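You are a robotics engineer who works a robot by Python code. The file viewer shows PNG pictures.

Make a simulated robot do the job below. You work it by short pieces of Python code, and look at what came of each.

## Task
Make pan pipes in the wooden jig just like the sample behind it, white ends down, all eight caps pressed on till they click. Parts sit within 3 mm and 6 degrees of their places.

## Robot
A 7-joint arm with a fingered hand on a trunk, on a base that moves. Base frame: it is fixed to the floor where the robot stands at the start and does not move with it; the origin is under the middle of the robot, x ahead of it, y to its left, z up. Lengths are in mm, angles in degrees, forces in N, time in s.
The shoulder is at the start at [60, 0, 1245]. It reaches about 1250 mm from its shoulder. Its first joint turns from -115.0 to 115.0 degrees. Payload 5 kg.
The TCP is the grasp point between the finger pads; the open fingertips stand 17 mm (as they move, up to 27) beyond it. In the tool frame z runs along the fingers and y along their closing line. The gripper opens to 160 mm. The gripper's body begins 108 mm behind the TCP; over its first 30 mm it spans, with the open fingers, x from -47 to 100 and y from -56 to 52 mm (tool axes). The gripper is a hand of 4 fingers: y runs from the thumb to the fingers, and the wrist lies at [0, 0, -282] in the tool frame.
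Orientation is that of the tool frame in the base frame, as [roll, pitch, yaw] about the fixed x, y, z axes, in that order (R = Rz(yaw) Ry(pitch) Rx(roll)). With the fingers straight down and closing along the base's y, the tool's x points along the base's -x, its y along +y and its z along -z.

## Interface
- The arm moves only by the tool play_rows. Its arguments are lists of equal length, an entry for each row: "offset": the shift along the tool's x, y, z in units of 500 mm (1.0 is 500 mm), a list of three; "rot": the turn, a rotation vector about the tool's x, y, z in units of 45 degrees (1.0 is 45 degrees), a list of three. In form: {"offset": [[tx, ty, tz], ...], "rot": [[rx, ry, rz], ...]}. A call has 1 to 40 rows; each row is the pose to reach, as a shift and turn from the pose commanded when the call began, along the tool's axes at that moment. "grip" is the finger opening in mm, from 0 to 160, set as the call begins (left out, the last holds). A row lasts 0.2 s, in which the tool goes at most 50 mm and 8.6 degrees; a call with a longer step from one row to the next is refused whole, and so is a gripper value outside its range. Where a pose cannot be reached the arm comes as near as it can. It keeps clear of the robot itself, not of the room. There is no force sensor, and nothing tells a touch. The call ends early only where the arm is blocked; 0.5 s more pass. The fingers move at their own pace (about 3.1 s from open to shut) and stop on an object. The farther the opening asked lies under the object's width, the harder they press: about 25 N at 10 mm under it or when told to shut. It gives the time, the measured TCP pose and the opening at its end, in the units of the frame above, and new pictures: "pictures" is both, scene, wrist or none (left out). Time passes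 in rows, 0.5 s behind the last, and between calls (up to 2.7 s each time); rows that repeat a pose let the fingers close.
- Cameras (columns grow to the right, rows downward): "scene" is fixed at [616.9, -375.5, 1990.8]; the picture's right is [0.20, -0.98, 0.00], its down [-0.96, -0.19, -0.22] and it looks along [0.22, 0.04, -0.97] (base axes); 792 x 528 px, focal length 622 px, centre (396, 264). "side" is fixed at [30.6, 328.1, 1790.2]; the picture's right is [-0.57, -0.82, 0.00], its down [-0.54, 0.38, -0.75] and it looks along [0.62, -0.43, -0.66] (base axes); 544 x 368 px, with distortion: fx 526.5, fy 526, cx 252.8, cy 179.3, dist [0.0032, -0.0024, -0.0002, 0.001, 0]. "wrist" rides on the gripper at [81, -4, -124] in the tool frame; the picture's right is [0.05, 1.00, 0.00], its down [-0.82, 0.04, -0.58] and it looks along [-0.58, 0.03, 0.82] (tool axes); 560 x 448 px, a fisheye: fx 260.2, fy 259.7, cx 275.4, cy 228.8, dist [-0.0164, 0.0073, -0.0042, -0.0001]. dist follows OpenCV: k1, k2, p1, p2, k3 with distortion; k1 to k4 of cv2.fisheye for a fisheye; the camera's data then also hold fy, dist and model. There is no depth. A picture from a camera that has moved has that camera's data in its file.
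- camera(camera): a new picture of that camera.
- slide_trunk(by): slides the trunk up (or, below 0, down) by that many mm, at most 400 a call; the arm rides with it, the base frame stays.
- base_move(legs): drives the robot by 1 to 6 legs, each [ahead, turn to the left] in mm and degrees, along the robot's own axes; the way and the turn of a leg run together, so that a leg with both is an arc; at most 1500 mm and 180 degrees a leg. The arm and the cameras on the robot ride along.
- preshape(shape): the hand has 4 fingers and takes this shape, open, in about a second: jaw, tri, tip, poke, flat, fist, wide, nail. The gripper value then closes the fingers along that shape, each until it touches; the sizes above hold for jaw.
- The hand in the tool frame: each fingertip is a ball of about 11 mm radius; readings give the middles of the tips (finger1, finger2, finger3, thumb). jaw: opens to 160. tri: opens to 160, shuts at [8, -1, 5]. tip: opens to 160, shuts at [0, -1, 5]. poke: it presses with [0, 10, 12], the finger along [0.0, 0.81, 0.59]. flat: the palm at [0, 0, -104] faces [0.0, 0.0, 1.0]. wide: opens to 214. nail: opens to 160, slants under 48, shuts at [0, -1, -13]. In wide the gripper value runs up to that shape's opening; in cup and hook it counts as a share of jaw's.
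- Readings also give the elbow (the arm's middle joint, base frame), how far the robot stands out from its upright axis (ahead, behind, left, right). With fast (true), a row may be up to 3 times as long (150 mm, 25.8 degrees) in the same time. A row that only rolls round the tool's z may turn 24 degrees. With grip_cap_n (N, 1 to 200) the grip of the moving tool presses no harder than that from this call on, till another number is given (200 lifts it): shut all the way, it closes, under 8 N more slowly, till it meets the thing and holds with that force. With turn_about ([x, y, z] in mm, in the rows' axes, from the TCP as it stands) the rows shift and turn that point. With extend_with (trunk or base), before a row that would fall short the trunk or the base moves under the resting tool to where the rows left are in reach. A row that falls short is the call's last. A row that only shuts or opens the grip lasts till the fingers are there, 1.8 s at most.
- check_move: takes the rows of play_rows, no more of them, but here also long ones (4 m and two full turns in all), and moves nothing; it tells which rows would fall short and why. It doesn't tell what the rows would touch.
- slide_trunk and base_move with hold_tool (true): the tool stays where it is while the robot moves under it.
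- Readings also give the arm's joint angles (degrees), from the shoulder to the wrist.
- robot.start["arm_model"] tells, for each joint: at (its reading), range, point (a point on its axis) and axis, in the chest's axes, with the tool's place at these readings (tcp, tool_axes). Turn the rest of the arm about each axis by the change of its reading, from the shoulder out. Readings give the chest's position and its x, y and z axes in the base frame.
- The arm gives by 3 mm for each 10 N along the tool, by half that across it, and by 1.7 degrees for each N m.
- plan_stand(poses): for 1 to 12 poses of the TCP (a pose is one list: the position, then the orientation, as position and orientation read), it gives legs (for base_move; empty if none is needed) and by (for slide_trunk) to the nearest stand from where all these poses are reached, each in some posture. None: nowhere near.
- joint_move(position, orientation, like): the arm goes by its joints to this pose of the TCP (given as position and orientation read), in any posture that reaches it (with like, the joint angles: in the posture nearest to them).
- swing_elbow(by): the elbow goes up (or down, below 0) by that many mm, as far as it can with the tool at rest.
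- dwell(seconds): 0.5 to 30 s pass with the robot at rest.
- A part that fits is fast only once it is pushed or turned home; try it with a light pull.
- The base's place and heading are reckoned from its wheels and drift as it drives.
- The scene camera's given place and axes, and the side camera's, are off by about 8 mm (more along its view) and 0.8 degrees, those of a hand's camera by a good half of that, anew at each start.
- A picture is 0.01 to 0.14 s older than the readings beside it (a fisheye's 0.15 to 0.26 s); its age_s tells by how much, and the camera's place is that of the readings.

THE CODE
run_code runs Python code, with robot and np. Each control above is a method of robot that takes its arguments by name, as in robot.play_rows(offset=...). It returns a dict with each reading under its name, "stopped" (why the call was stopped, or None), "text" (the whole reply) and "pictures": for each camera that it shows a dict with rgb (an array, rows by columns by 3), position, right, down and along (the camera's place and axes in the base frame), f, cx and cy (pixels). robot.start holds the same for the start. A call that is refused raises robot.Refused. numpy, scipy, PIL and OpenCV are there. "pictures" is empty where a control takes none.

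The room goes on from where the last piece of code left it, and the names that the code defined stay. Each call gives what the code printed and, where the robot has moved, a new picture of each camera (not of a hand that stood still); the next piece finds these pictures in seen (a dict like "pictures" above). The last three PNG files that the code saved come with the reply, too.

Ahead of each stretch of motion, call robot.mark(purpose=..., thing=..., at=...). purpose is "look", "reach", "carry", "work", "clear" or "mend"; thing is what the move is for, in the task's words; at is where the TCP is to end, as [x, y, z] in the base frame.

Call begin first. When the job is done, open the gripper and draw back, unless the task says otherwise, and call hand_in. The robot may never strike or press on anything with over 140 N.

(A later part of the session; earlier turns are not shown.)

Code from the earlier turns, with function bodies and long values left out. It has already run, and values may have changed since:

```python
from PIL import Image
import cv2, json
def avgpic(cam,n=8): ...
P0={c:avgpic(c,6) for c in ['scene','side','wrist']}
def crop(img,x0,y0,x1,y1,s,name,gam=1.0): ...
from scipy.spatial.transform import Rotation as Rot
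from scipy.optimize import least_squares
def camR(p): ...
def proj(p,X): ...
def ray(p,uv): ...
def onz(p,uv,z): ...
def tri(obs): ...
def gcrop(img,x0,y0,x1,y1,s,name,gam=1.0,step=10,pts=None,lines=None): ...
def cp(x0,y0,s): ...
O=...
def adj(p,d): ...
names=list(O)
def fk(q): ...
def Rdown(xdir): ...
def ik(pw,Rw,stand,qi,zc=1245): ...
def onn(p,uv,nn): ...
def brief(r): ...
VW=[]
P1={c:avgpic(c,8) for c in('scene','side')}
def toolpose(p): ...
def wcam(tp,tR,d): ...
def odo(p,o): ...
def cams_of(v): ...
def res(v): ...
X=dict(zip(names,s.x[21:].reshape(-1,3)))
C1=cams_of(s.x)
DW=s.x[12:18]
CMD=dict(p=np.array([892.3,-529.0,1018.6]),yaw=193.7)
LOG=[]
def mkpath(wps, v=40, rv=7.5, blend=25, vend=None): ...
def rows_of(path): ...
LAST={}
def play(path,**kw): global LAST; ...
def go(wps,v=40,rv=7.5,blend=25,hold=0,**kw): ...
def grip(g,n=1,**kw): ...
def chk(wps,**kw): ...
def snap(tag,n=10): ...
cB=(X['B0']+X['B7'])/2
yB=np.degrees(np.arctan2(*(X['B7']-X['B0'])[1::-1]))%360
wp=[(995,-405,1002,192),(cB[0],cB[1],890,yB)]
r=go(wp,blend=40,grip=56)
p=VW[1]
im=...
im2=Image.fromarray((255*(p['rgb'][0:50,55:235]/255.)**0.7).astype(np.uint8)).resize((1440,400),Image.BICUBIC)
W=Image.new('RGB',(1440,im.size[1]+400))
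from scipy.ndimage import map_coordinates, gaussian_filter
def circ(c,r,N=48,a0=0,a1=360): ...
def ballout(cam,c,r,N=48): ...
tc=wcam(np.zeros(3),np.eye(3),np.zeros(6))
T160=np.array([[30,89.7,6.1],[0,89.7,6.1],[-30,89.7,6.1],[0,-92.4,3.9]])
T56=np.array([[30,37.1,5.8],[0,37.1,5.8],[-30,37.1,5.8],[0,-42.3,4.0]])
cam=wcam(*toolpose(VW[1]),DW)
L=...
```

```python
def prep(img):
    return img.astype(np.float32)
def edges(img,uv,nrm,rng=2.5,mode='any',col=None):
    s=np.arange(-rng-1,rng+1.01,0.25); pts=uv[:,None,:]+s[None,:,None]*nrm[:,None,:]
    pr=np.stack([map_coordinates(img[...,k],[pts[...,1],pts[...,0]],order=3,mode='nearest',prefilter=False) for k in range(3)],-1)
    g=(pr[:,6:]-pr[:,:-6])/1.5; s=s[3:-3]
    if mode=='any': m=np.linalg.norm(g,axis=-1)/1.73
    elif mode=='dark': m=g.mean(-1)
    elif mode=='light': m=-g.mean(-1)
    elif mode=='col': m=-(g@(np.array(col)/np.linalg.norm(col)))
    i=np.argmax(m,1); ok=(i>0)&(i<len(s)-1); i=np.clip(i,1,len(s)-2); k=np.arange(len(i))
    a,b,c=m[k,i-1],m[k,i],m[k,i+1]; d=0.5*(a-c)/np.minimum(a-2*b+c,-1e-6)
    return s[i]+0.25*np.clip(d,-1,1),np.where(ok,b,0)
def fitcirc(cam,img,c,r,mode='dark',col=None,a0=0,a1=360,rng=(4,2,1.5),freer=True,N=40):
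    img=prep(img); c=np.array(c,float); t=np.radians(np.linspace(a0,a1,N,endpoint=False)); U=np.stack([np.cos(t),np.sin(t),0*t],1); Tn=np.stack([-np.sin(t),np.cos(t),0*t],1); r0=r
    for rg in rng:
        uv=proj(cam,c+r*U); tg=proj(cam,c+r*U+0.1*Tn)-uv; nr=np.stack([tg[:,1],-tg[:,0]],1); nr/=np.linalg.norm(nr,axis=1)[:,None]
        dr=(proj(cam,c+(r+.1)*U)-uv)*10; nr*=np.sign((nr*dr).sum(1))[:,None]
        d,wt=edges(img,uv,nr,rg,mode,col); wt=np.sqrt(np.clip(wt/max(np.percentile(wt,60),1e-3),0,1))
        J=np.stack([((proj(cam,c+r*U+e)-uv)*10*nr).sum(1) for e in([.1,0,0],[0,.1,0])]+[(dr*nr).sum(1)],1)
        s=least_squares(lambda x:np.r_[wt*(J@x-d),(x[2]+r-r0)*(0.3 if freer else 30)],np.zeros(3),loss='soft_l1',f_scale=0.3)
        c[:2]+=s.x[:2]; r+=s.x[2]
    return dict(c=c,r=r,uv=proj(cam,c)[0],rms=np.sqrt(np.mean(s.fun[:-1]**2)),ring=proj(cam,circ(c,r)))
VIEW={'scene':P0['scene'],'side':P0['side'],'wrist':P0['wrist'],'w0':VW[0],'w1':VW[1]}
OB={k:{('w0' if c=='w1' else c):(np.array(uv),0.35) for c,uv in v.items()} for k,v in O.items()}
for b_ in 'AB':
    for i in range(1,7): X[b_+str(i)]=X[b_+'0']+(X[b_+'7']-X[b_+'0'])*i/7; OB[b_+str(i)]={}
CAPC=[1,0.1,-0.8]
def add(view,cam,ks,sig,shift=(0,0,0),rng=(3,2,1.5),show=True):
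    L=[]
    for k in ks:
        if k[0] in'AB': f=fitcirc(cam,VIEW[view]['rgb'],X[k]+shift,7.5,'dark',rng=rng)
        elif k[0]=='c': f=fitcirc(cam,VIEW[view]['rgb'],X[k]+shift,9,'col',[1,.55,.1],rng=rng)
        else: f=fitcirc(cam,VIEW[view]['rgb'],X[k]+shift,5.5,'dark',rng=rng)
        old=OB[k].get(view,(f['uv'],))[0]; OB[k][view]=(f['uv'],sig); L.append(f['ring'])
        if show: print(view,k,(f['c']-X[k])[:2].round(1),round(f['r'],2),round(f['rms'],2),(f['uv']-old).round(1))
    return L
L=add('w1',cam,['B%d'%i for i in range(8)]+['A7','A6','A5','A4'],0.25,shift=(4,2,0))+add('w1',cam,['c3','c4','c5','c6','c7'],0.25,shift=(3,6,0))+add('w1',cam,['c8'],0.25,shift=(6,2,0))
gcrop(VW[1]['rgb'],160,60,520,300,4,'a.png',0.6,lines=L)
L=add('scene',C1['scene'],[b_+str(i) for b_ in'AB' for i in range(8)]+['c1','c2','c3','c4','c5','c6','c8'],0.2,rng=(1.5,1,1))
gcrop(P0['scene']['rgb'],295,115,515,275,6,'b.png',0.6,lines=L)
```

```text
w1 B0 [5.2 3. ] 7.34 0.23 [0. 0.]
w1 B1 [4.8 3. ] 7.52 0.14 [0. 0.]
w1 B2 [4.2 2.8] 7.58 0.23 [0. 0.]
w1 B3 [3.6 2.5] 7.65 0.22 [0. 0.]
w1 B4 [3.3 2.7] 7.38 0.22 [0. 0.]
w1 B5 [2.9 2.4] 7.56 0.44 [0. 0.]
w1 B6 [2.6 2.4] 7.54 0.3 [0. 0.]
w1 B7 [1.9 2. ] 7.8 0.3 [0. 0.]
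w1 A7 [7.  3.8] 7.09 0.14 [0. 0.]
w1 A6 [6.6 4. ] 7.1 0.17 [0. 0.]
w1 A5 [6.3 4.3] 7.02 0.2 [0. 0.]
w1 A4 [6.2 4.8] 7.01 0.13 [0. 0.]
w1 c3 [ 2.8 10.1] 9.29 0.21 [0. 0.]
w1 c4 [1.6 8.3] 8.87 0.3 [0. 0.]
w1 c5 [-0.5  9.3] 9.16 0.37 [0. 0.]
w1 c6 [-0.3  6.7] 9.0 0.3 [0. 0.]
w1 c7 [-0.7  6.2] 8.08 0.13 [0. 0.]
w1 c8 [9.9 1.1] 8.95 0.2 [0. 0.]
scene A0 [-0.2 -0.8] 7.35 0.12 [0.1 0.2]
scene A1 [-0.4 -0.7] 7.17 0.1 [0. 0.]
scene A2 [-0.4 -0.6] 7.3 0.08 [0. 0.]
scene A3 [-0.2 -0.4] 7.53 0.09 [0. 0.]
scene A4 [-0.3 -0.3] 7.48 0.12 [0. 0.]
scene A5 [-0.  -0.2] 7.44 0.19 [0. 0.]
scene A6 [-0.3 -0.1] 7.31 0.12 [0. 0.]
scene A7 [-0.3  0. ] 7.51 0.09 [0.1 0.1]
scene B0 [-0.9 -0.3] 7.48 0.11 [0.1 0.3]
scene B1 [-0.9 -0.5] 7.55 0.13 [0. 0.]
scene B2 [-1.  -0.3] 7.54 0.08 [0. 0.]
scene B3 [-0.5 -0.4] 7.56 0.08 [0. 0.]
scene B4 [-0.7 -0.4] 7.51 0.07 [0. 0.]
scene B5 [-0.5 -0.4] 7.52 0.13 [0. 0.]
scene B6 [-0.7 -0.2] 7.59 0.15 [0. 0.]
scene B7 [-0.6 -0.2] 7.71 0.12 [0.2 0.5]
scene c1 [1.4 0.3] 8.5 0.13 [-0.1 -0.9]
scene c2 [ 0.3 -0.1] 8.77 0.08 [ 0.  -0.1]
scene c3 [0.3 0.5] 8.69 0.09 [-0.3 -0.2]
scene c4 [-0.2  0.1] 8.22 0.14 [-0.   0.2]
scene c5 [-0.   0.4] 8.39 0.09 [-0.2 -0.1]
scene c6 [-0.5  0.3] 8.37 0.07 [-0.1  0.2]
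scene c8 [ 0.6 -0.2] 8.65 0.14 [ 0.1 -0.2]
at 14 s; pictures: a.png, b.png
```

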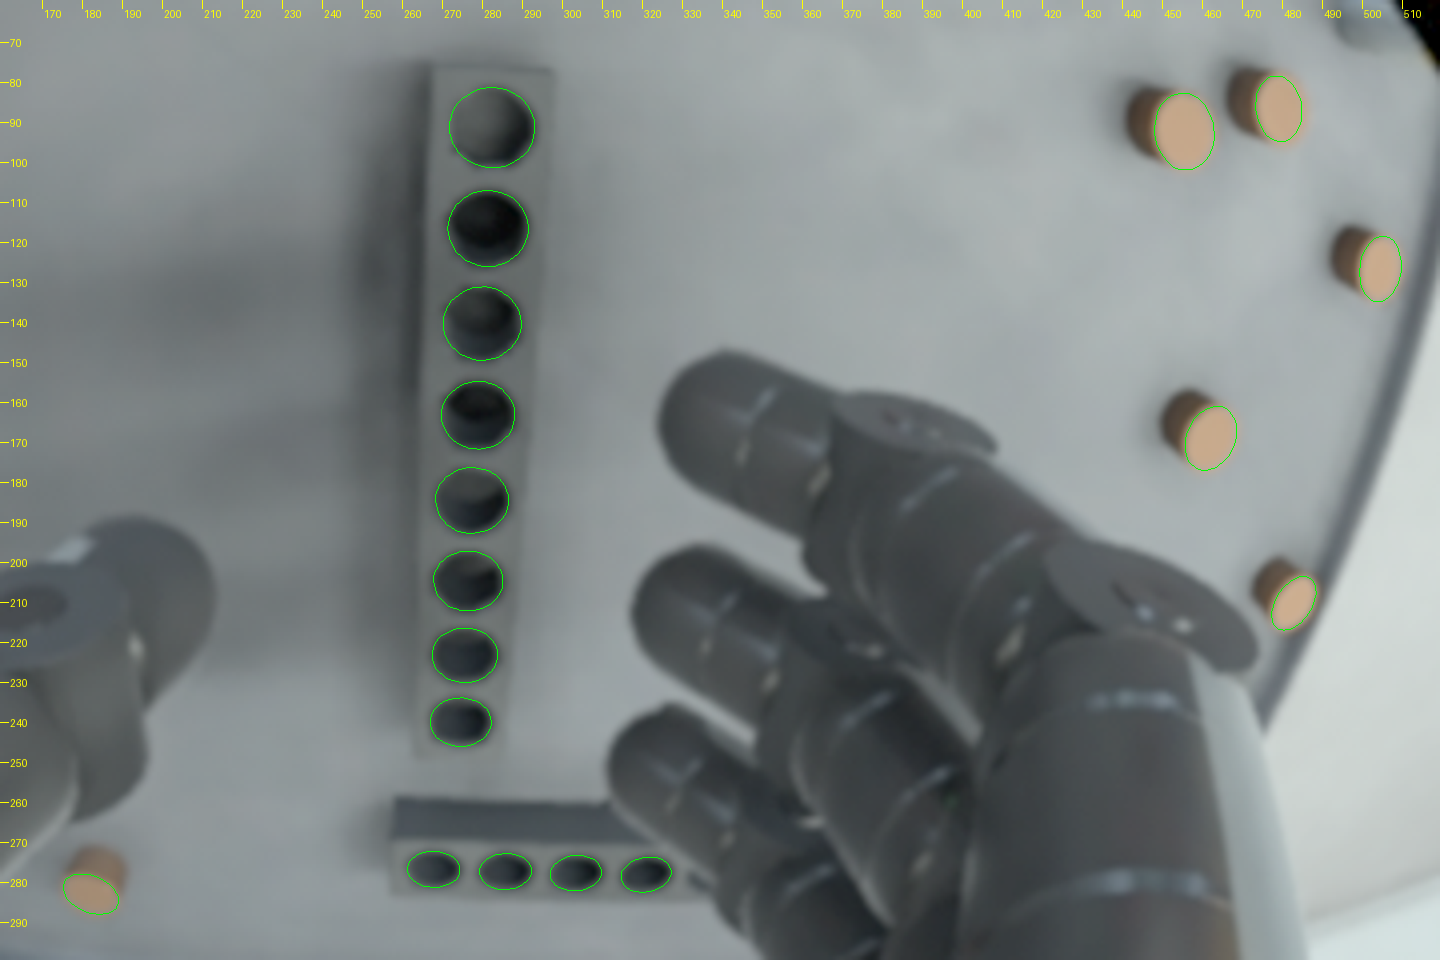

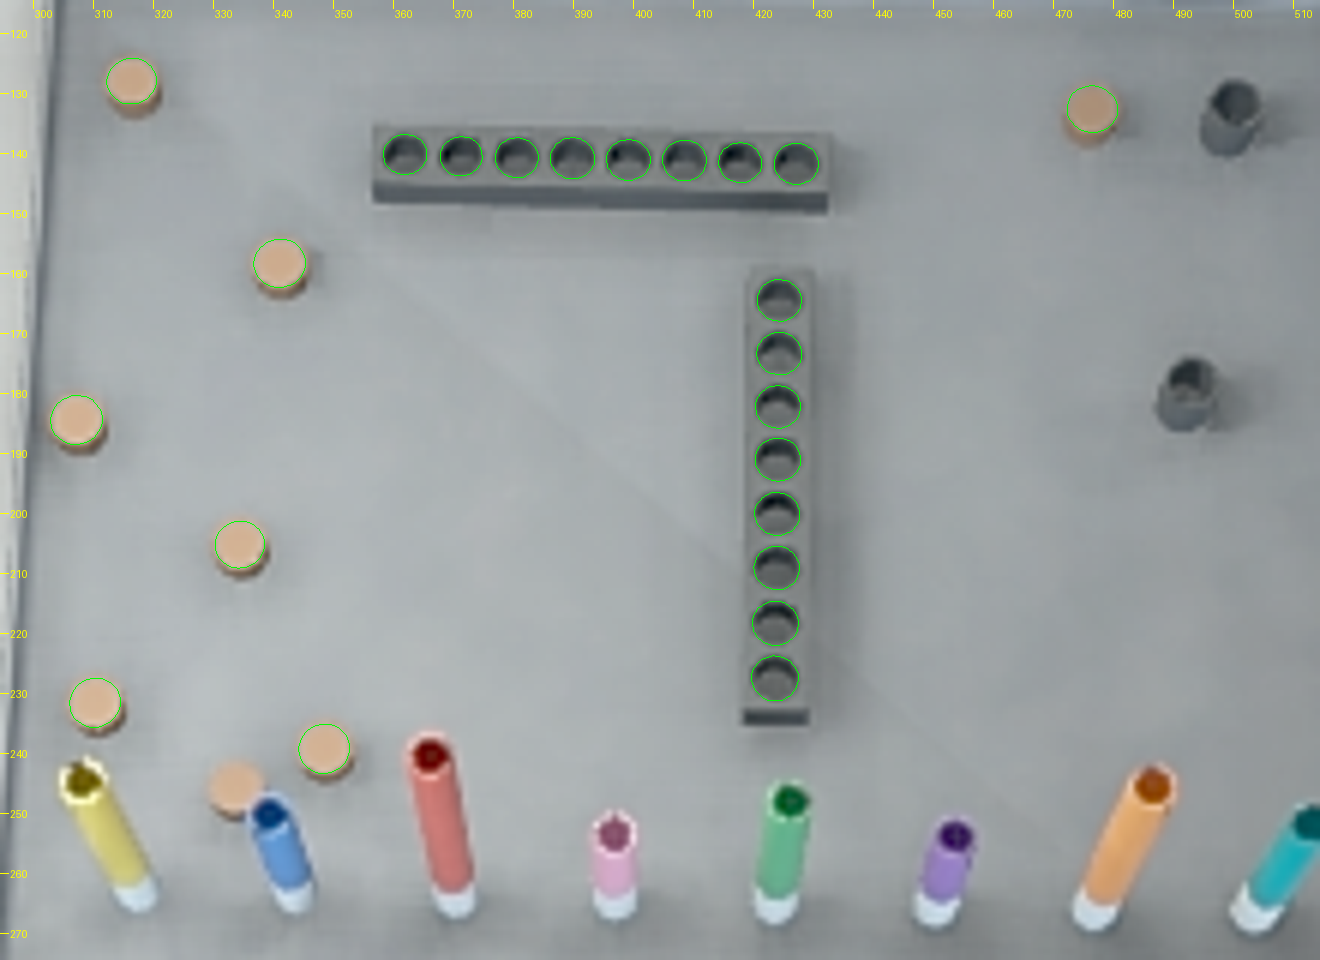

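```python
# fingertip outline points (tool-frame evidence for the camera mount)
FB=[]
def tipedges(img,c,a0,a1,sh=(-1.5,-2.5)):
    P=ballout(tc,c,11,73); uv=proj(tc,P)+sh; ce=uv[:-1].mean(0); ang=np.linspace(0,360,73); sel=(ang>=a0)&(ang<=a1)
    nr=uv-ce; nr/=np.linalg.norm(nr,axis=1)[:,None]; d,wt=edges(prep(img),uv[sel],nr[sel],2.5,'dark'); return (uv[sel]+d[:,None]*nr[sel])[wt>3]
pts=[]
for c in T56[:3]:
    e=tipedges(VW[1]['rgb'],c,130,235); FB.append((c,e)); pts+=list(e)
gcrop(VW[1]['rgb'],300,135,400,285,8,'a.png',0.6,pts=pts)
pts=[]
for c,a1 in zip(T160[:3],(260,240,260)):
    e=tipedges(VW[0]['rgb'],c,160,a1); FB.append((c,e)); pts+=list(e)
gcrop(VW[0]['rgb'],370,140,470,290,8,'b.png',0.6,pts=pts)
OB['c8'].pop('w1'); OB['c7']['w1']=(np.array(cp(400,0,6)(482,523)),0.35); OB['c8']['w1']=(np.array(cp(110,50,3)(219,697)),0.5)
OB['s2']['w1']=(np.array(cp(110,50,3)(64,490)),0.5)
EST=dict(g=np.zeros(21),pv={},rb=11.,pitch=19.)
GROUPS=[['c%d'%i for i in range(1,9)],['j1','j2','j3','j4'],[b_+str(i) for b_ in'AB' for i in range(8)],['s1','s2']]
BARS=['A','B']
def getcam(view,g=None,pv=None):
    g=EST['g'] if g is None else g; pv=EST['pv'] if pv is None else pv
    if view=='scene': return odo(adj(P0['scene'],g[0:6]),g[18:21])
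    if view=='side': return odo(adj(P0['side'],g[6:12]),g[18:21])
    if view=='wrist': return odo(wcam(*toolpose(P0['wrist']),g[12:18]),g[18:21])
    tp,tR=toolpose(VIEW[view]); d=pv.get(view,np.zeros(6))
    return wcam(tp+d[:3],Rot.from_rotvec(np.radians(d[3:])).as_matrix()@tR,g[12:18])
def BA(sp=0.6,sr=0.1,verbose=True):
    ks=[k for k in OB if len(OB[k])>0]; views=sorted({v for k in ks for v in OB[k]}); wv=[v for v in views if v[0]=='w' and v!='wrist']; ix={k:i for i,k in enumerate(ks)}
    byv={v:([ix[k] for k in ks if v in OB[k]],np.array([OB[k][v][0] for k in ks if v in OB[k]]),np.array([OB[k][v][1] for k in ks if v in OB[k]])) for v in views}
    nw=len(wv)
    def un(x): return x[:21],x[21],x[22],dict(zip(wv,x[23:23+6*nw].reshape(-1,6))),x[23+6*nw:].reshape(-1,3)
    def f(x,parts=False):
        g,rb,pit,pv,Y=un(x); r=[]
        for v in views:
            i,uv,sg=byv[v]; r.append(((proj(getcam(v,g,pv),Y[i])-uv)/sg[:,None]).ravel())
        if parts: return r
        r.append(g/np.array([6,6,6,.6,.6,.6]*2+[3,3,3,.35,.35,.35]+[10,10,1.5]))
        for v in wv: r.append(pv[v]/np.array([sp]*3+[sr]*3))
        for grp in GROUPS:
            z=Y[[ix[k] for k in grp if k in ix],2]; r.append((z-z.mean())/0.1)
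        for b_ in BARS:
            ii=[i for i in range(8) if b_+str(i) in ix]; H=Y[[ix[b_+str(i)] for i in ii]]; u=H[-1]-H[0]; u/=np.linalg.norm(u); t=np.array(ii)-np.mean(ii)
            r.append((H-H.mean(0)-np.outer(t,u)*pit)[:,:2].ravel()/0.05)
        c_=wcam(np.zeros(3),np.eye(3),g[12:18])
        for c,e in FB:
            d=ray(c_,e); v=c-c_['position']; r.append((np.linalg.norm(np.cross(d,v),axis=1)-rb)/(0.3*np.sqrt(len(e)/2)))
        r.append([(rb-11)/0.3])
        return np.concatenate(r)
    x0=np.r_[EST['g'],EST['rb'],EST['pitch'],np.array([EST['pv'].get(v,np.zeros(6)) for v in wv]).ravel(),np.array([X[k] for k in ks]).ravel()]
    s=least_squares(f,x0,loss='soft_l1',f_scale=2,x_scale='jac',max_nfev=40)
    g,rb,pit,pv,Y=un(s.x); EST.update(g=g,rb=rb,pitch=pit); EST['pv'].update(pv); X.update(zip(ks,Y))
    sd=np.sqrt(np.diag(np.linalg.pinv(s.jac.T@s.jac)))
    if verbose:
        print('mount',g[12:18].round(2),'sd',sd[12:18].round(2),'odo',g[18:].round(2),'rb',round(rb,2),'pitch',round(pit,3),sd[22].round(3))
        for v,r in zip(views,f(s.x,True)): print(v,len(r)//2,'rms',np.sqrt(np.mean(r**2)).round(2),'max',np.abs(r).max().round(1),ks[byv[v][0][np.argmax(np.abs(r))//2]],pv[v].round(2) if v in pv else '')
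    return dict(zip(ks,sd[23+6*nw:].reshape(-1,3)))
SD=BA()
for k in names: print(k,X[k].round(1),SD[k].round(1))
```

```text
mount [-0.86  1.81  0.01  0.19 -0.52  0.29] sd [0.46 0.51 0.59 0.13 0.11 0.14] odo [-5.61 -0.13  0.4 ] rb 10.8 pitch 19.003 0.074
scene 38 rms 0.41 max 2.1 s2 
side 25 rms 0.36 max 0.8 A0 
w0 9 rms 0.42 max 0.7 s1 [ 0.52  0.74  1.23  0.09 -0.09  0.05]
w1 19 rms 0.47 max 1.4 B6 [-0.49 -0.74 -1.26 -0.13  0.01 -0.05]
wrist 18 rms 0.47 max 1.3 B0 
c1 [1140.5  -82.4  815.4] [1.4 1.5 1.4]
c2 [1085.6 -147.8  815.4] [1.2 1.3 1.4]
c3 [1016.1  -94.1  815.4] [1.1 1.4 1.4]
c4 [ 984.6 -158.   815.4] [0.9 1.2 1.4]
c5 [ 921.1 -124.5  815.4] [0.9 1.3 1.4]
c6 [ 921.9 -202.   815.4] [0.8 1.1 1.4]
c7 [ 902.8 -177.4  815.4] [0.9 1.2 1.4]
c8 [1198.9 -407.   815.4] [1.5 1.  1.4]
yellow [ 865.6 -152.   934.1] [1.2 1.3 1.5]
blue [ 875.1 -202.8  901.6] [1.1 1.2 1.6]
red [ 885.6 -254.1  968.2] [1.1 1.1 1.4]
pink [ 895.5 -305.5  886.6] [1.1 1.  1.6]
green [ 905.4 -356.5  927.4] [1.1 1.  1.5]
purple [ 915.1 -407.9  890.7] [0.8 0.9 1.4]
orange [ 925.6 -458.9  949.8] [0.8 0.8 1.3]
teal [ 935.3 -510.2  912.2] [0.9 0.8 1.5]
A0 [1130.6 -181.5  821.7] [1.2 1.2 1.4]
A7 [1155.3 -312.2  821.7] [1.2 1.  1.4]
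B0 [1105.4 -316.7  821.7] [1.  0.9 1.4]
B7 [ 974.8 -341.9  821.7] [0.7 0.8 1.4]
s1 [1205.8 -453.3  827.6] [1.6 1.1 1.5]
s2 [1103.3 -456.9  827.6] [1.2 0.9 1.5]
j1 [698.  122.3 823. ] [1.8 2.1 1.8]
j2 [784.5 -79.2 823. ] [1.3 1.6 1.8]
j3 [ 683.6 -122.   822.9] [1.3 1.6 1.8]
j4 [598.2  79.6 823. ] [1.8 2.1 1.8]
at 14 s; pictures: a.png, b.png
```

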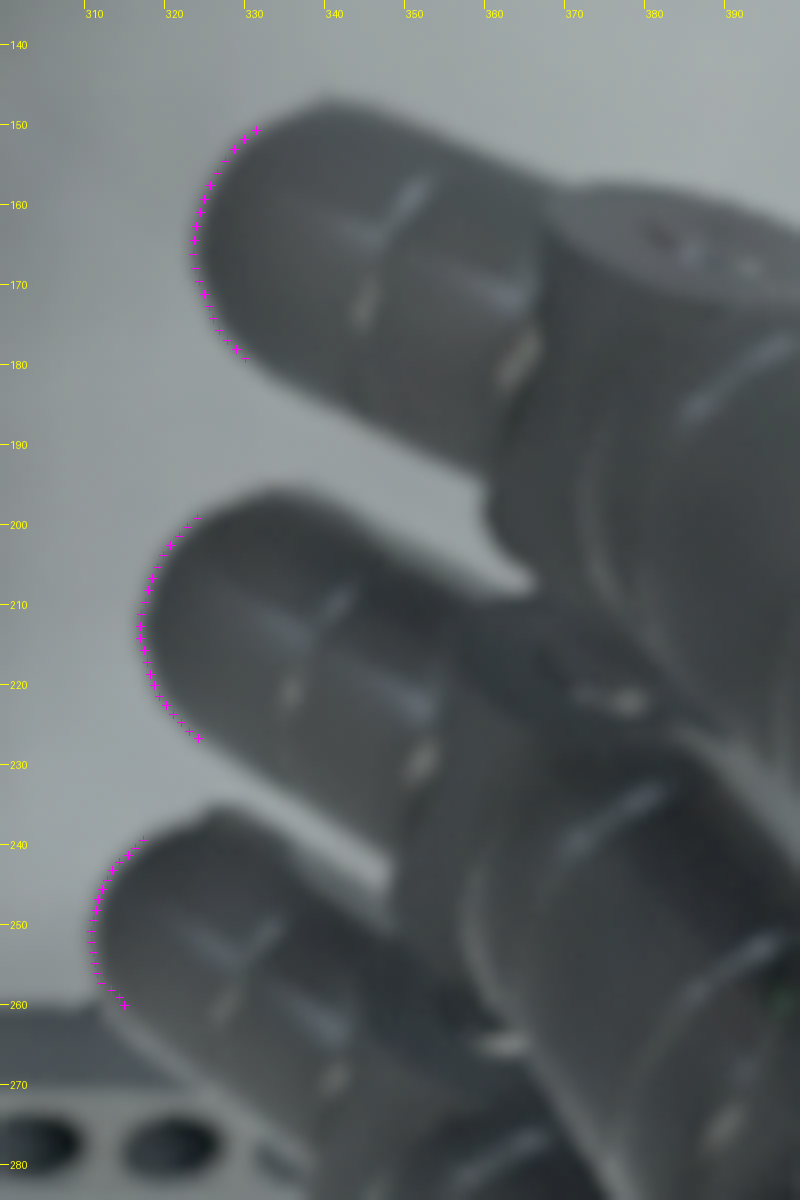

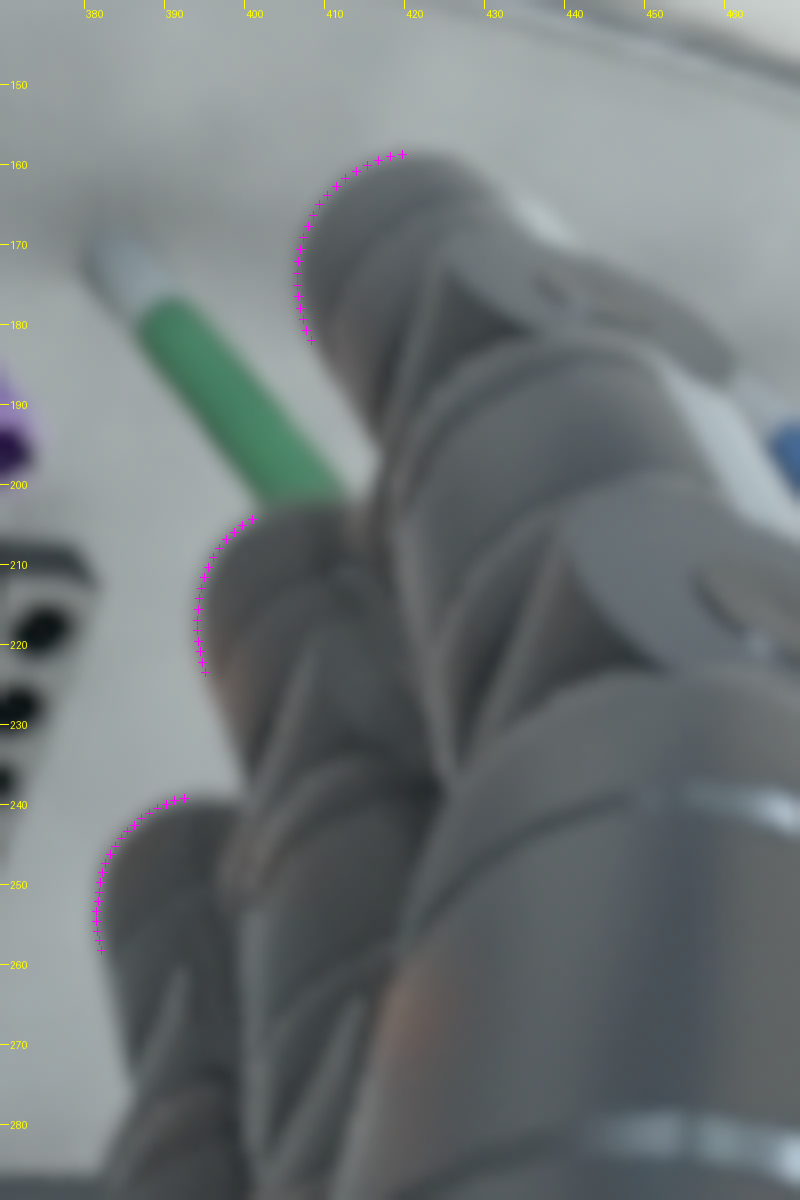

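```python
SS=6
def raster(polys,roi,nl):
    x0,y0,x1,y1=roi; lab=np.zeros(((y1-y0)*SS,(x1-x0)*SS),np.uint8)
    def fill(im,P,v): cv2.fillPoly(im,[np.round(((P-[x0,y0]+0.5)*SS-0.5)*64).astype(np.int32)],int(v),cv2.LINE_8,6)
    for it in polys:
        if len(it)==2: fill(lab,it[0],it[1])
        else:
            m=np.zeros_like(lab); m2=np.zeros_like(lab); fill(m,it[0],1); fill(m2,it[2],1); lab[(m&m2)>0]=it[1]
    return lab
def basis(lab,labels,sig):
    h,w=lab.shape[0]//SS,lab.shape[1]//SS
    return np.stack([cv2.GaussianBlur((lab==l).reshape(h,SS,w,SS).mean((1,3)).astype(np.float32),(0,0),sig,borderType=cv2.BORDER_REPLICATE) for l in labels],-1)
def synfit(img,model,x0,steps,sig=1.0,band=3,ign=None,it=6,show=None,prior=None,verbose=False,pad=5,roi=None):
    # model(x)-> list of (poly2d,label[,clip]); label 255 = ignore
    x=np.array(x0,float); steps=np.array(steps,float); img=img.astype(np.float32); x00=x.copy()
    for k in range(it):
        pl=model(x); al=np.vstack([p[0] for p in pl if p[1]!=255])
        R_=roi or (max(0,int(al[:,0].min())-pad),max(0,int(al[:,1].min())-pad),min(img.shape[1],int(al[:,0].max())+pad+1),min(img.shape[0],int(al[:,1].max())+pad+1))
        lab=raster(pl,R_,0); labels=[l for l in np.unique(lab) if l!=255]; B=basis(lab,labels+[255],sig)
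        fg=(1-B[...,0]-B[...,-1])>0.3; m=cv2.dilate(fg.astype(np.uint8),cv2.getStructuringElement(cv2.MORPH_ELLIPSE,(2*band+1,2*band+1)))>0; m&=B[...,-1]<0.03
        if ign is not None: m&=~ign[R_[1]:R_[3],R_[0]:R_[2]]
        yy,xx=np.nonzero(m); Y=img[R_[1]:R_[3],R_[0]:R_[2]][m]; gx=(xx-xx.mean())/(xx.std()+1); gy=(yy-yy.mean())/(yy.std()+1)
        def design(B):
            b=B[m][:,:len(labels)]; b0=b[:,:1]
            return np.hstack([b,b*gx[:,None],b*gy[:,None],b0*np.stack([gx*gx,gx*gy,gy*gy],1)])
        A=design(B); nb=len(labels); reg=np.r_[np.full(nb,1e-3),[0.02]+[1.]*(nb-1),[0.02]+[1.]*(nb-1),[0.02]*3]; W=np.ones(len(Y))
        for j in range(3):
            H=np.linalg.inv((A*W[:,None]).T@A+np.diag(reg)); C=H@(A*W[:,None]).T@Y; E=Y-A@C; e=np.linalg.norm(E,axis=1); sc=max(3,np.median(e)*2.5); W=1/(1+(e/sc)**2)**0.5
        J=[]
        for i in range(len(x)):
            d=np.zeros(len(x)); d[i]=steps[i]
            D=(design(basis(raster(model(x+d),R_,0),labels,sig))-design(basis(raster(model(x-d),R_,0),labels,sig)))@C/2
            D=D-A@(H@(A*W[:,None]).T@D); J.append((D*np.sqrt(W)[:,None]).ravel())
        J=np.array(J).T; rr=(E*np.sqrt(W)[:,None]).ravel(); rms=np.sqrt(np.mean(rr**2)); HH=J.T@J/(rms*4)**2; gg=J.T@rr/(rms*4)**2
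        if prior is not None:
            pw=(steps/np.array(prior,float))**2; HH=HH+np.diag(pw); gg=gg-pw*(x-x00)/steps
        dx=np.linalg.solve(HH+1e-3*np.eye(len(x)),gg); dx*=min(1,5/max(np.abs(dx).max(),1e-9)); x+=dx*steps
        if verbose: print(x.round(2),round(rms,2))
        if np.abs(dx).max()<0.08: break
    sd=np.sqrt(np.diag(np.linalg.inv(HH+1e-3*np.eye(len(x)))))*steps
    if show is not None:
        a=img[R_[1]:R_[3],R_[0]:R_[2]].copy(); b=a*0.3; b[m]=A@C; c=np.zeros_like(a); c[m]=128+E*3
        show.append(np.hstack([(255*(np.clip(np.hstack([a,b]),0,255)/255)**0.7),np.clip(c,0,255)]).astype(np.uint8))
    return x,sd,rms
def sheet(tiles,name,Wd=1500,s=None):
    s=s or max(1,min(8,Wd//max(t.shape[1] for t in tiles))); ims=[Image.fromarray(t).resize((t.shape[1]*s,t.shape[0]*s),Image.BICUBIC) for t in tiles]
    x=y=h=0; pos=[]
    for im in ims:
        if x+im.size[0]>Wd and x>0: x=0; y+=h+6; h=0
        pos.append((x,y)); x+=im.size[0]+6; h=max(h,im.size[1])
    Wm=Image.new('RGB',(max(Wd,max(i.size[0] for i in ims)),y+h))
    for im,p_ in zip(ims,pos): Wm.paste(im,p_)
    Wm.save(name)
def dens(P,n=8):
    P=np.asarray(P,float); return np.vstack([P[i]+(P[(i+1)%len(P)]-P[i])*np.linspace(0,1,n,endpoint=False)[:,None] for i in range(len(P))])
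def cylside(cam,b,t,r,l0,ns=4):
    # visible side of a cylinder from b to t, in ns strips
    b=np.asarray(b,float); t=np.asarray(t,float); ax=(t-b)/np.linalg.norm(t-b); v=cam['position']-b; v=v-ax*(v@ax); L=np.linalg.norm(v); v/=L; u=np.cross(ax,v)
    am=np.arccos(min(r/L,0.99)); ed=np.arcsin(np.linspace(-1,1,ns+1)*np.sin(am)); out=[]
    for i in range(ns):
        a=np.linspace(ed[i],ed[i+1],8); ring=r*(np.outer(np.cos(a),v)+np.outer(np.sin(a),u)); s_=np.linspace(0,1,7)[1:-1,None]
        out.append((proj(cam,np.vstack([b+ring,b+ring[-1]+(t-b)*s_,(t+ring)[::-1],t+ring[0]+(b-t)*s_])),l0+i))
    return out
def disc(cam,c,r,ax=(0,0,1)):
    ax=np.asarray(ax,float); ax=ax/np.linalg.norm(ax); u=np.cross(ax,[0,1,0]); u/=np.linalg.norm(u); v=np.cross(ax,u); t=np.linspace(0,2*np.pi,40,endpoint=False)
    return proj(cam,np.asarray(c)+r*(np.outer(np.cos(t),u)+np.outer(np.sin(t),v)))
def capmodel(cam,top,r,h,l0=1,ax=(0,0,1)):
    top=np.asarray(top,float); ax=np.asarray(ax,float); return cylside(cam,top-ax*h,top,r,l0+1)+[(disc(cam,top,r,ax),l0)]
def boxfaces(cam,c,yaw,L,Wd,h,l0=1,R=None):
    c=np.asarray(c,float); R=Rot.from_euler('z',yaw,degrees=True).as_matrix() if R is None else R; u,v,w=R.T; co=[c+u*a*L/2+v*b*Wd/2 for a,b in((1,1),(-1,1),(-1,-1),(1,-1))]; out=[]
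    for i,nr in enumerate((v,-u,-v,u)):
        a,b=co[i],co[(i+1)%4]
        if (cam['position']-a)@nr>0: out.append((proj(cam,dens([a,b,b-w*h,a-w*h])),l0+1+i))
    return out+[(proj(cam,dens(co)),l0)]
def barmodel(cam,c,yaw,L=155,Wd=22,h=16,rh=7.5,pit=19,l0=1,R=None,holes=range(8)):
    R=Rot.from_euler('z',yaw,degrees=True).as_matrix() if R is None else R; out=boxfaces(cam,c,yaw,L,Wd,h,l0,R)
    for i in holes:
        hc=np.asarray(c)+R[:,0]*pit*(i-3.5); d=disc(cam,hc,rh,R[:,2]); out+=[(d,l0+5+2*i),(disc(cam,hc-R[:,2]*h,rh,R[:,2]),l0+6+2*i,d)]
    return out
cam=getcam('w1'); T=[]
for k in ('c4','c5','c6','c7','c3'):
    x,sd,rms=synfit(VW[1]['rgb'],lambda x:capmodel(cam,[x[0],x[1],X[k][2]],x[2],x[3]),[X[k][0],X[k][1],9,12],[.3,.3,.3,.5],show=T,band=2); print(k,x.round(2),sd.round(2),rms.round(1))
sheet(T,'a.png'); T=[]
cB=(X['B0']+X['B7'])/2; cA=(X['A0']+X['A7'])/2; yB=np.degrees(np.arctan2(*(X['B7']-X['B0'])[1::-1]))%360; yA=np.degrees(np.arctan2(*(X['A0']-X['A7'])[1::-1]))%360
for vw,sg in (('w1',1.0),('scene',0.6),('w0',1.0),('side',0.8)):
  cam=getcam(vw)
  for nm,c,y in(('B',cB,yB),('A',cA,yA)):
    if (nm,vw) in(('A','w0'),('B','side')): continue
    ign=np.zeros(VIEW[vw]['rgb'].shape[:2],bool)
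    if vw=='w1': ign[235:,308:]=True
    if nm=='B' and vw=='w1': ign[255:]=True
    x,sd,rms=synfit(VIEW[vw]['rgb'],lambda x:barmodel(cam,[x[0],x[1],c[2]],x[2],x[3],x[4],x[5],x[6],x[7]),[c[0],c[1],y,155,22,16,7.5,19],[.3,.3,.3,.6,.6,.6,.3,.1],show=T,sig=sg,band=2,ign=ign,prior=[3,3,2,4,2,3,1,.5]); print(vw,nm,x.round(2),sd.round(2),rms.round(1))
sheet(T,'b.png',s=4)
```

```text
c4 [ 984.64 -158.06    8.69   11.92] [0.05 0.08 0.05 0.12] 2.1
c5 [ 920.98 -124.95    8.82   12.19] [0.07 0.12 0.06 0.13] 2.6
c6 [ 921.87 -202.46    8.6    12.62] [0.05 0.09 0.06 0.16] 2.7
c7 [ 902.78 -177.28    8.63   12.39] [0.05 0.08 0.06 0.12] 2.1
c3 [1015.93  -94.58    8.78   11.87] [0.1  0.16 0.08 0.17] 3.2
w1 B [1040.11 -329.39  190.95  151.39   20.79   16.7     7.47   18.91] [0.03 0.03 0.04 0.23 0.13 0.42 0.02 0.01] 4.1
w1 A [1142.79 -247.09  101.1   154.97   21.22   16.54    7.09   18.93] [0.12 0.14 0.12 0.33 0.21 0.13 0.04 0.05] 2.3
scene B [1039.85 -329.38  191.07  155.37   20.45   14.36    7.49   19.01] [0.08 0.07 0.08 0.26 0.24 0.37 0.07 0.03] 5.2
scene A [1142.95 -246.74  100.78  155.45   21.51   15.61    7.41   19.  ] [0.11 0.08 0.08 0.53 0.3  0.34 0.09 0.04] 5.8
w0 B [1040.6  -329.38  191.12  155.48   21.28   16.91    6.79   19.03] [0.05 0.06 0.04 0.21 0.17 0.22 0.06 0.02] 3.0
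side A [1142.84 -246.35  100.54  155.57   20.75   17.85    7.37   18.98] [0.14 0.13 0.15 0.4  0.45 0.28 0.25 0.06] 3.9
at 14 s; pictures: a.png, b.png
```

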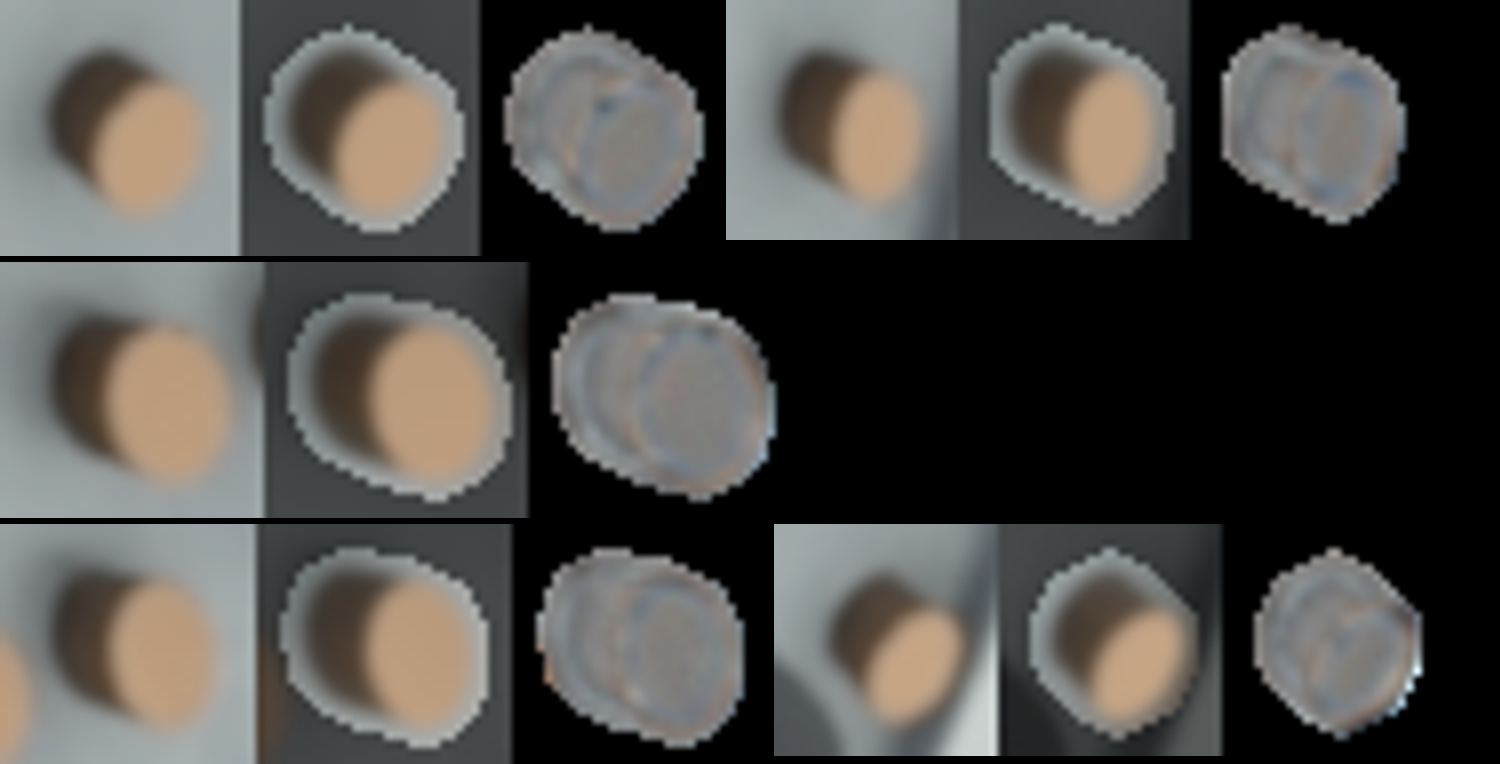

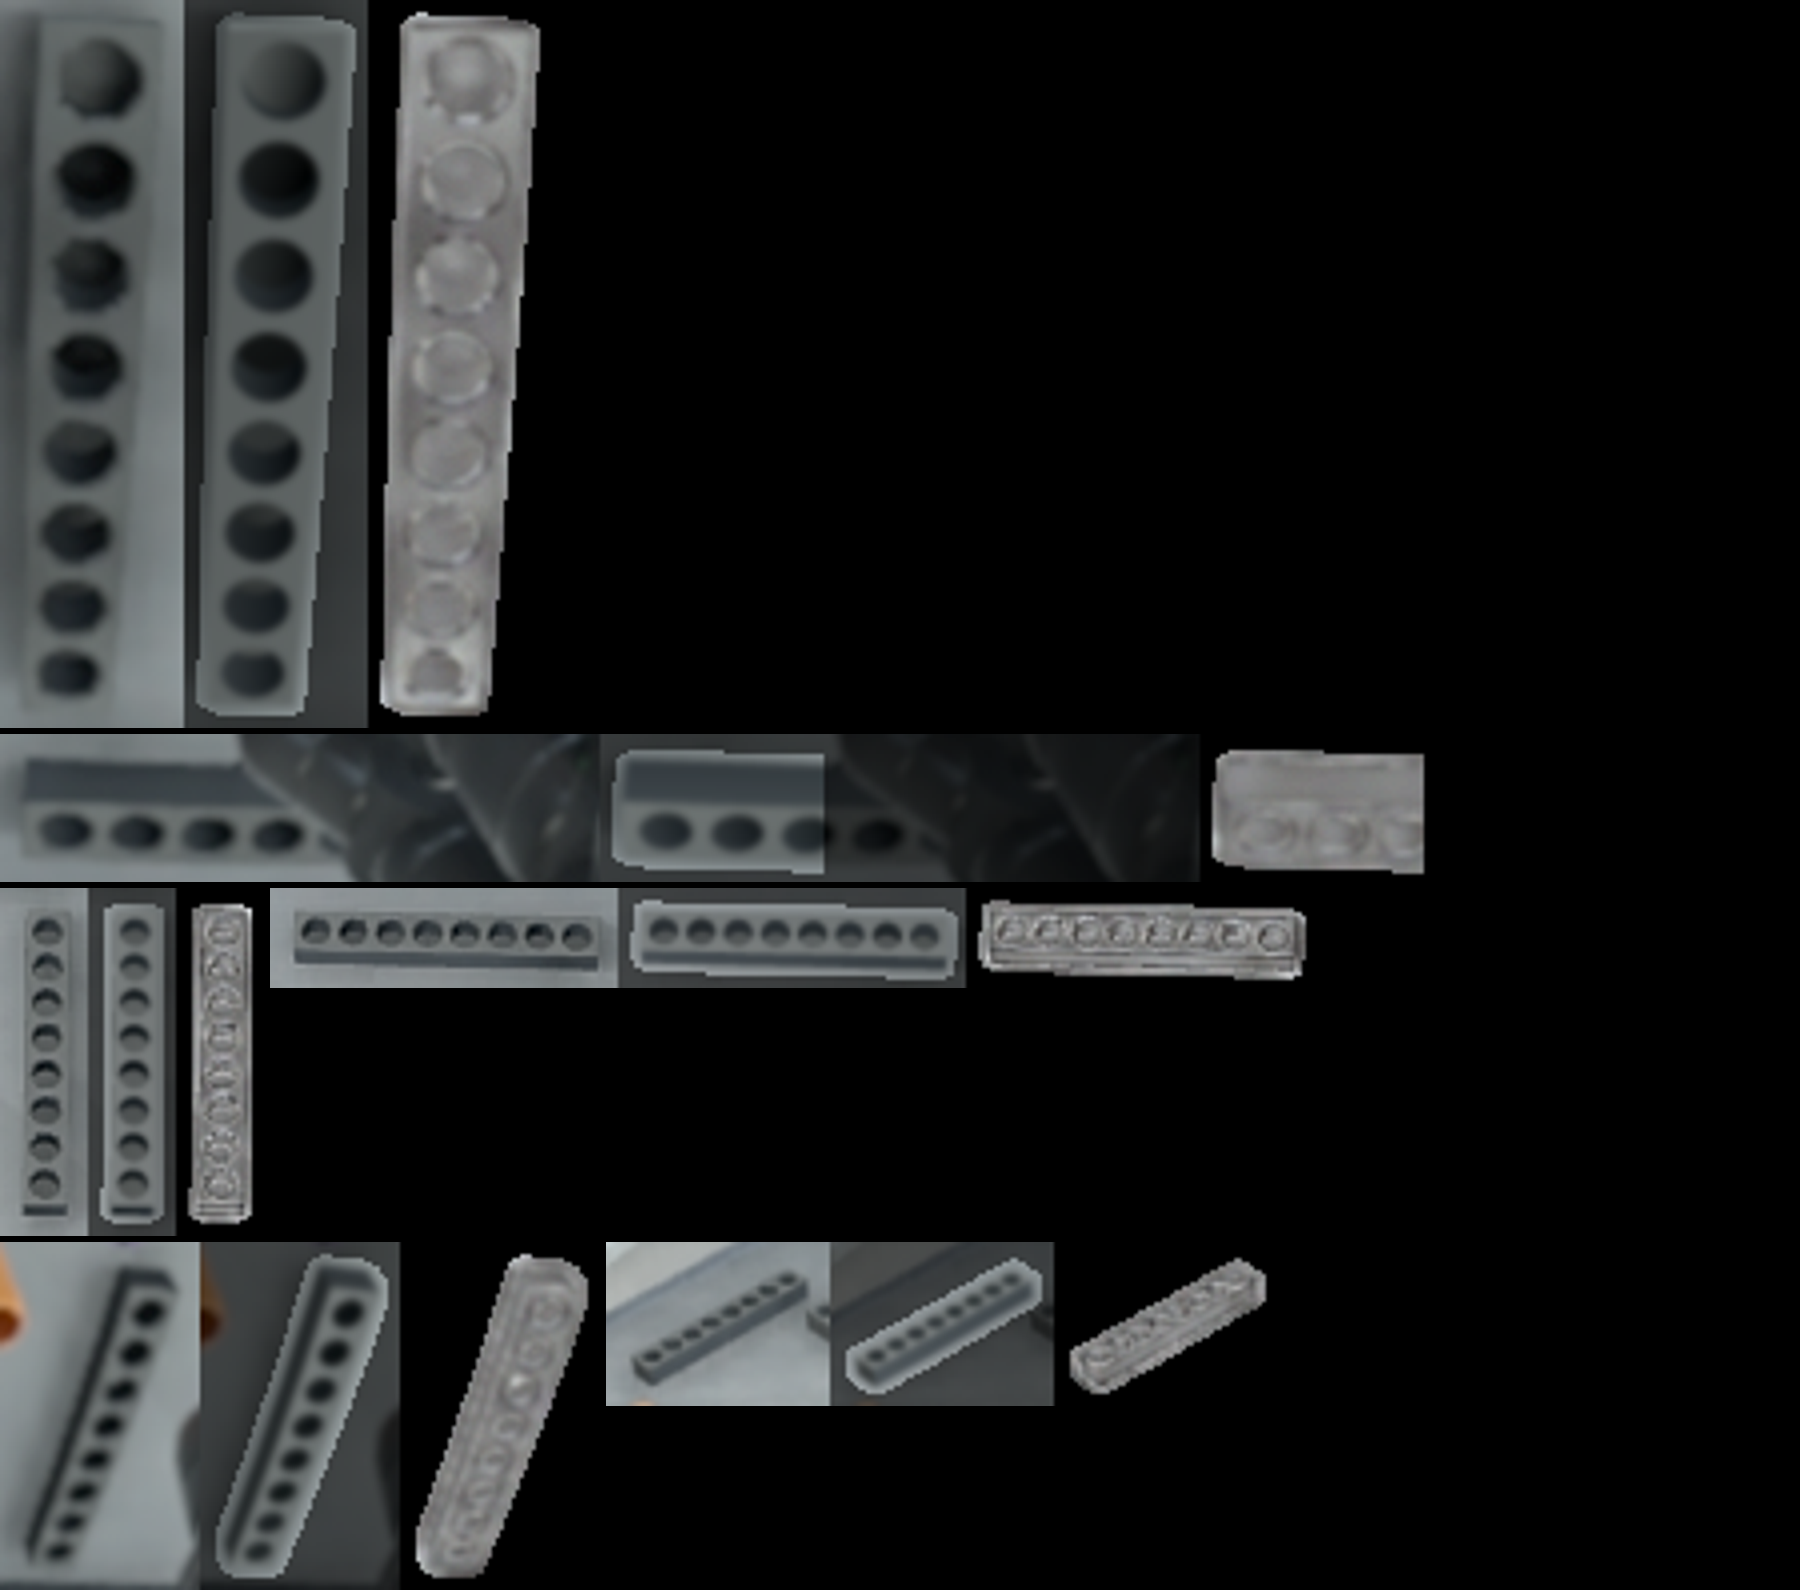

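```python
def barmodel2(cam,c,yaw,L,Wd,h,rh,hd,pit=19):
    R=Rot.from_euler('z',yaw,degrees=True).as_matrix(); out=boxfaces(cam,c,yaw,L,Wd,h,1,R)
    for i in range(8):
        hc=np.asarray(c)+R[:,0]*pit*(i-3.5); d=disc(cam,hc,rh); out+=[(d,6+2*i),(disc(cam,hc-R[:,2]*hd,rh),7+2*i,d)]
    return out
T=[]
for vw,sg,pic in (('scene',0.45,P0['scene']),('scene',0.45,P1['scene']),('w1',1.1,VW[1])):
  cam=getcam(vw)
  for nm,c,y in(('B',cB,yB),('A',cA,yA)):
    ign=np.zeros(pic['rgb'].shape[:2],bool)
    if vw=='w1': ign[235:,308:]=True
    if nm=='B' and vw=='w1': ign[255:]=True
    x,sd,rms=synfit(pic['rgb'],lambda x:barmodel2(cam,[x[0],x[1],c[2]],x[2],x[3],x[4],x[5],x[6],x[7]),[c[0],c[1],y,155,22,16,7.5,16],[.3,.3,.3,.6,.6,.6,.3,.8],show=T,sig=sg,band=2,ign=ign,prior=[3,3,2,4,2,3,1,5]); print(vw,nm,x.round(2),sd.round(2),rms.round(1))
def pipemodel(cam,b,t,r=7,ri=5.5,wl=30,l0=1,top=True):
    b=np.asarray(b,float); t=np.asarray(t,float); ax=(t-b)/np.linalg.norm(t-b)
    out=cylside(cam,b,b+ax*(wl+3),r,l0+2)+cylside(cam,b+ax*wl,t,r,l0+6)
    if top: out+=[(disc(cam,t,r,ax),l0),(disc(cam,t,ri,ax),l0+1)]
    return out
def spmodel(cam,t,r,ri,h,l0=1):
    t=np.asarray(t,float); d=disc(cam,t,ri); return cylside(cam,t-[0,0,h],t,r,l0+3)+[(disc(cam,t,r),l0),(d,l0+1),(disc(cam,t-[0,0,h],ri),l0+2,d)]
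T=[]; ZF=804.
PIPES=['red','orange','yellow','green','teal','blue','purple','pink']
for vw,sg,ks in(('w0',1.1,['teal','orange','purple']),('scene',0.5,['red','green','pink','orange','teal']),('wrist',1.1,['red','pink','purple','green']),('side',0.8,['blue','green','purple'])):
    cam=getcam(vw)
    for k in ks:
        t=X[k]; x,sd,rms=synfit(VIEW[vw]['rgb'],lambda x:pipemodel(cam,[x[0],x[1],x[2]],[x[0],x[1],x[3]],x[4],x[5],x[6]),[t[0],t[1],ZF,t[2],7,5.5,30],[.3,.3,.8,.8,.3,.3,.8],sig=sg,show=T,band=2,prior=[.5,.5,5,3,1,1,5]); print(vw,k,x.round(2),sd.round(2),rms.round(1))
for vw,sg,ks in(('w0',1.1,['s1','s2']),('scene',0.5,['s1','s2']),('side',0.8,['s1','s2'])):
    cam=getcam(vw)
    for k in ks:
        t=X[k]; x,sd,rms=synfit(VIEW[vw]['rgb'],lambda x:spmodel(cam,[x[0],x[1],t[2]],x[2],x[3],x[4]),[t[0],t[1],9.5,7.5,24],[.3,.3,.3,.3,.8],sig=sg,show=T,band=2,prior=[2,2,2,1,5]); print(vw,k,x.round(2),sd.round(2),rms.round(1))
sheet(T,'a.png',s=4)
```

```text
scene B [1039.82 -329.44  191.03  154.37   20.62   17.07    7.5    14.41] [0.06 0.05 0.06 0.24 0.2  0.51 0.05 0.38] 4.2
scene A [1143.   -246.79  100.7   155.59   21.25   16.17    7.36   15.24] [0.07 0.06 0.05 0.48 0.19 0.23 0.06 0.5 ] 4.8
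scene B [1039.98 -329.4   191.06  154.66   20.73   17.33    7.48   14.78] [0.06 0.05 0.06 0.22 0.2  0.4  0.05 0.38] 4.4
scene A [1143.04 -246.72  100.72  155.35   21.39   16.02    7.4    15.48] [0.07 0.05 0.05 0.41 0.2  0.21 0.06 0.48] 4.6
w1 B [1040.17 -329.39  191.01  150.92   20.71   18.39    7.47   16.71] [0.03 0.03 0.04 0.24 0.14 1.63 0.02 0.58] 4.1
w1 A [1142.58 -246.93  101.28  155.37   21.14   16.65    7.12   16.  ] [0.1  0.06 0.1  0.28 0.21 0.12 0.05 4.91] 2.4
w0 teal [ 935.77 -510.18  804.72  911.86    6.63    5.2    29.03] [0.29 0.13 0.95 0.57 0.11 0.13 0.65] 3.2
w0 orange [ 925.9  -458.63  808.16  949.13    6.99    5.25   25.54] [0.25 0.21 1.13 0.46 0.07 0.08 0.92] 3.4
w0 purple [ 914.95 -408.16  804.92  891.57    6.37    5.16   29.68] [0.14 0.19 1.27 0.34 0.12 0.18 1.33] 3.3
scene red [ 885.67 -254.    802.66  967.01    6.72    5.15   28.35] [0.15 0.09 1.17 0.61 0.11 0.13 1.34] 6.9
scene green [ 905.53 -356.69  802.2   925.91    6.75    5.17   29.36] [0.24 0.09 1.41 0.89 0.14 0.15 1.31] 5.4
scene pink [ 894.98 -305.49  803.92  886.24    6.52    5.46   27.64] [0.18 0.11 1.24 0.63 0.17 0.13 2.23] 6.6
scene orange [ 925.54 -459.12  801.45  948.89    6.77    5.41   30.82] [0.26 0.1  1.16 0.85 0.13 0.13 1.21] 6.4
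scene teal [ 935.   -510.53  804.91  912.63    6.91    5.57   30.32] [0.25 0.14 1.02 0.95 0.16 0.21 1.05] 6.5
wrist red [ 885.65 -253.79  807.73  968.44    7.48    4.63   28.76] [0.47 0.16 0.75 0.44 0.26 0.61 0.65] 3.3
wrist pink [ 895.56 -305.62  808.57  886.85    6.27    5.44   26.3 ] [0.43 0.23 0.94 0.43 0.37 0.76 1.18] 3.6
wrist purple [ 914.74 -407.91  804.76  891.9     6.29    4.91   30.8 ] [0.28 0.19 0.51 0.34 0.23 0.85 0.53] 2.4
wrist green [ 905.64 -356.13  808.57  927.23    8.31    4.83   28.79] [0.45 0.28 1.   0.59 0.46 0.8  1.06] 5.7
side blue [ 874.99 -202.99  808.18  901.61    6.31    5.5    26.46] [0.24 0.22 1.04 0.52 0.23 0.34 1.17] 5.2
side green [ 905.47 -356.54  808.66  927.09    7.35    5.62   27.  ] [0.29 0.31 0.79 0.36 0.38 0.56 0.9 ] 4.1
side purple [ 915.06 -407.74  804.57  891.16    6.43    5.47   29.4 ] [0.29 0.29 0.57 0.5  0.25 0.6  0.66] 4.0
w0 s1 [1206.42 -454.1     9.33    8.35   23.24] [0.3  0.15 0.25 0.29 0.48] 2.3
w0 s2 [1103.47 -457.03    9.42    7.45   22.79] [0.22 0.17 0.22 0.38 0.42] 2.4
scene s1 [1205.66 -454.09    9.28    8.14   23.29] [0.25 0.19 0.3  0.25 0.95] 4.5
scene s2 [1103.   -457.28    9.26    7.6    22.77] [0.39 0.26 0.33 0.34 1.29] 5.5
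side s1 [1205.48 -453.87    8.59    7.62   24.53] [0.48 0.43 0.52 0.96 0.9 ] 2.4
side s2 [1102.47 -456.68    9.23    8.07   23.64] [0.36 0.27 0.4  0.52 0.59] 2.7
at 14 s; pictures: a.png
```

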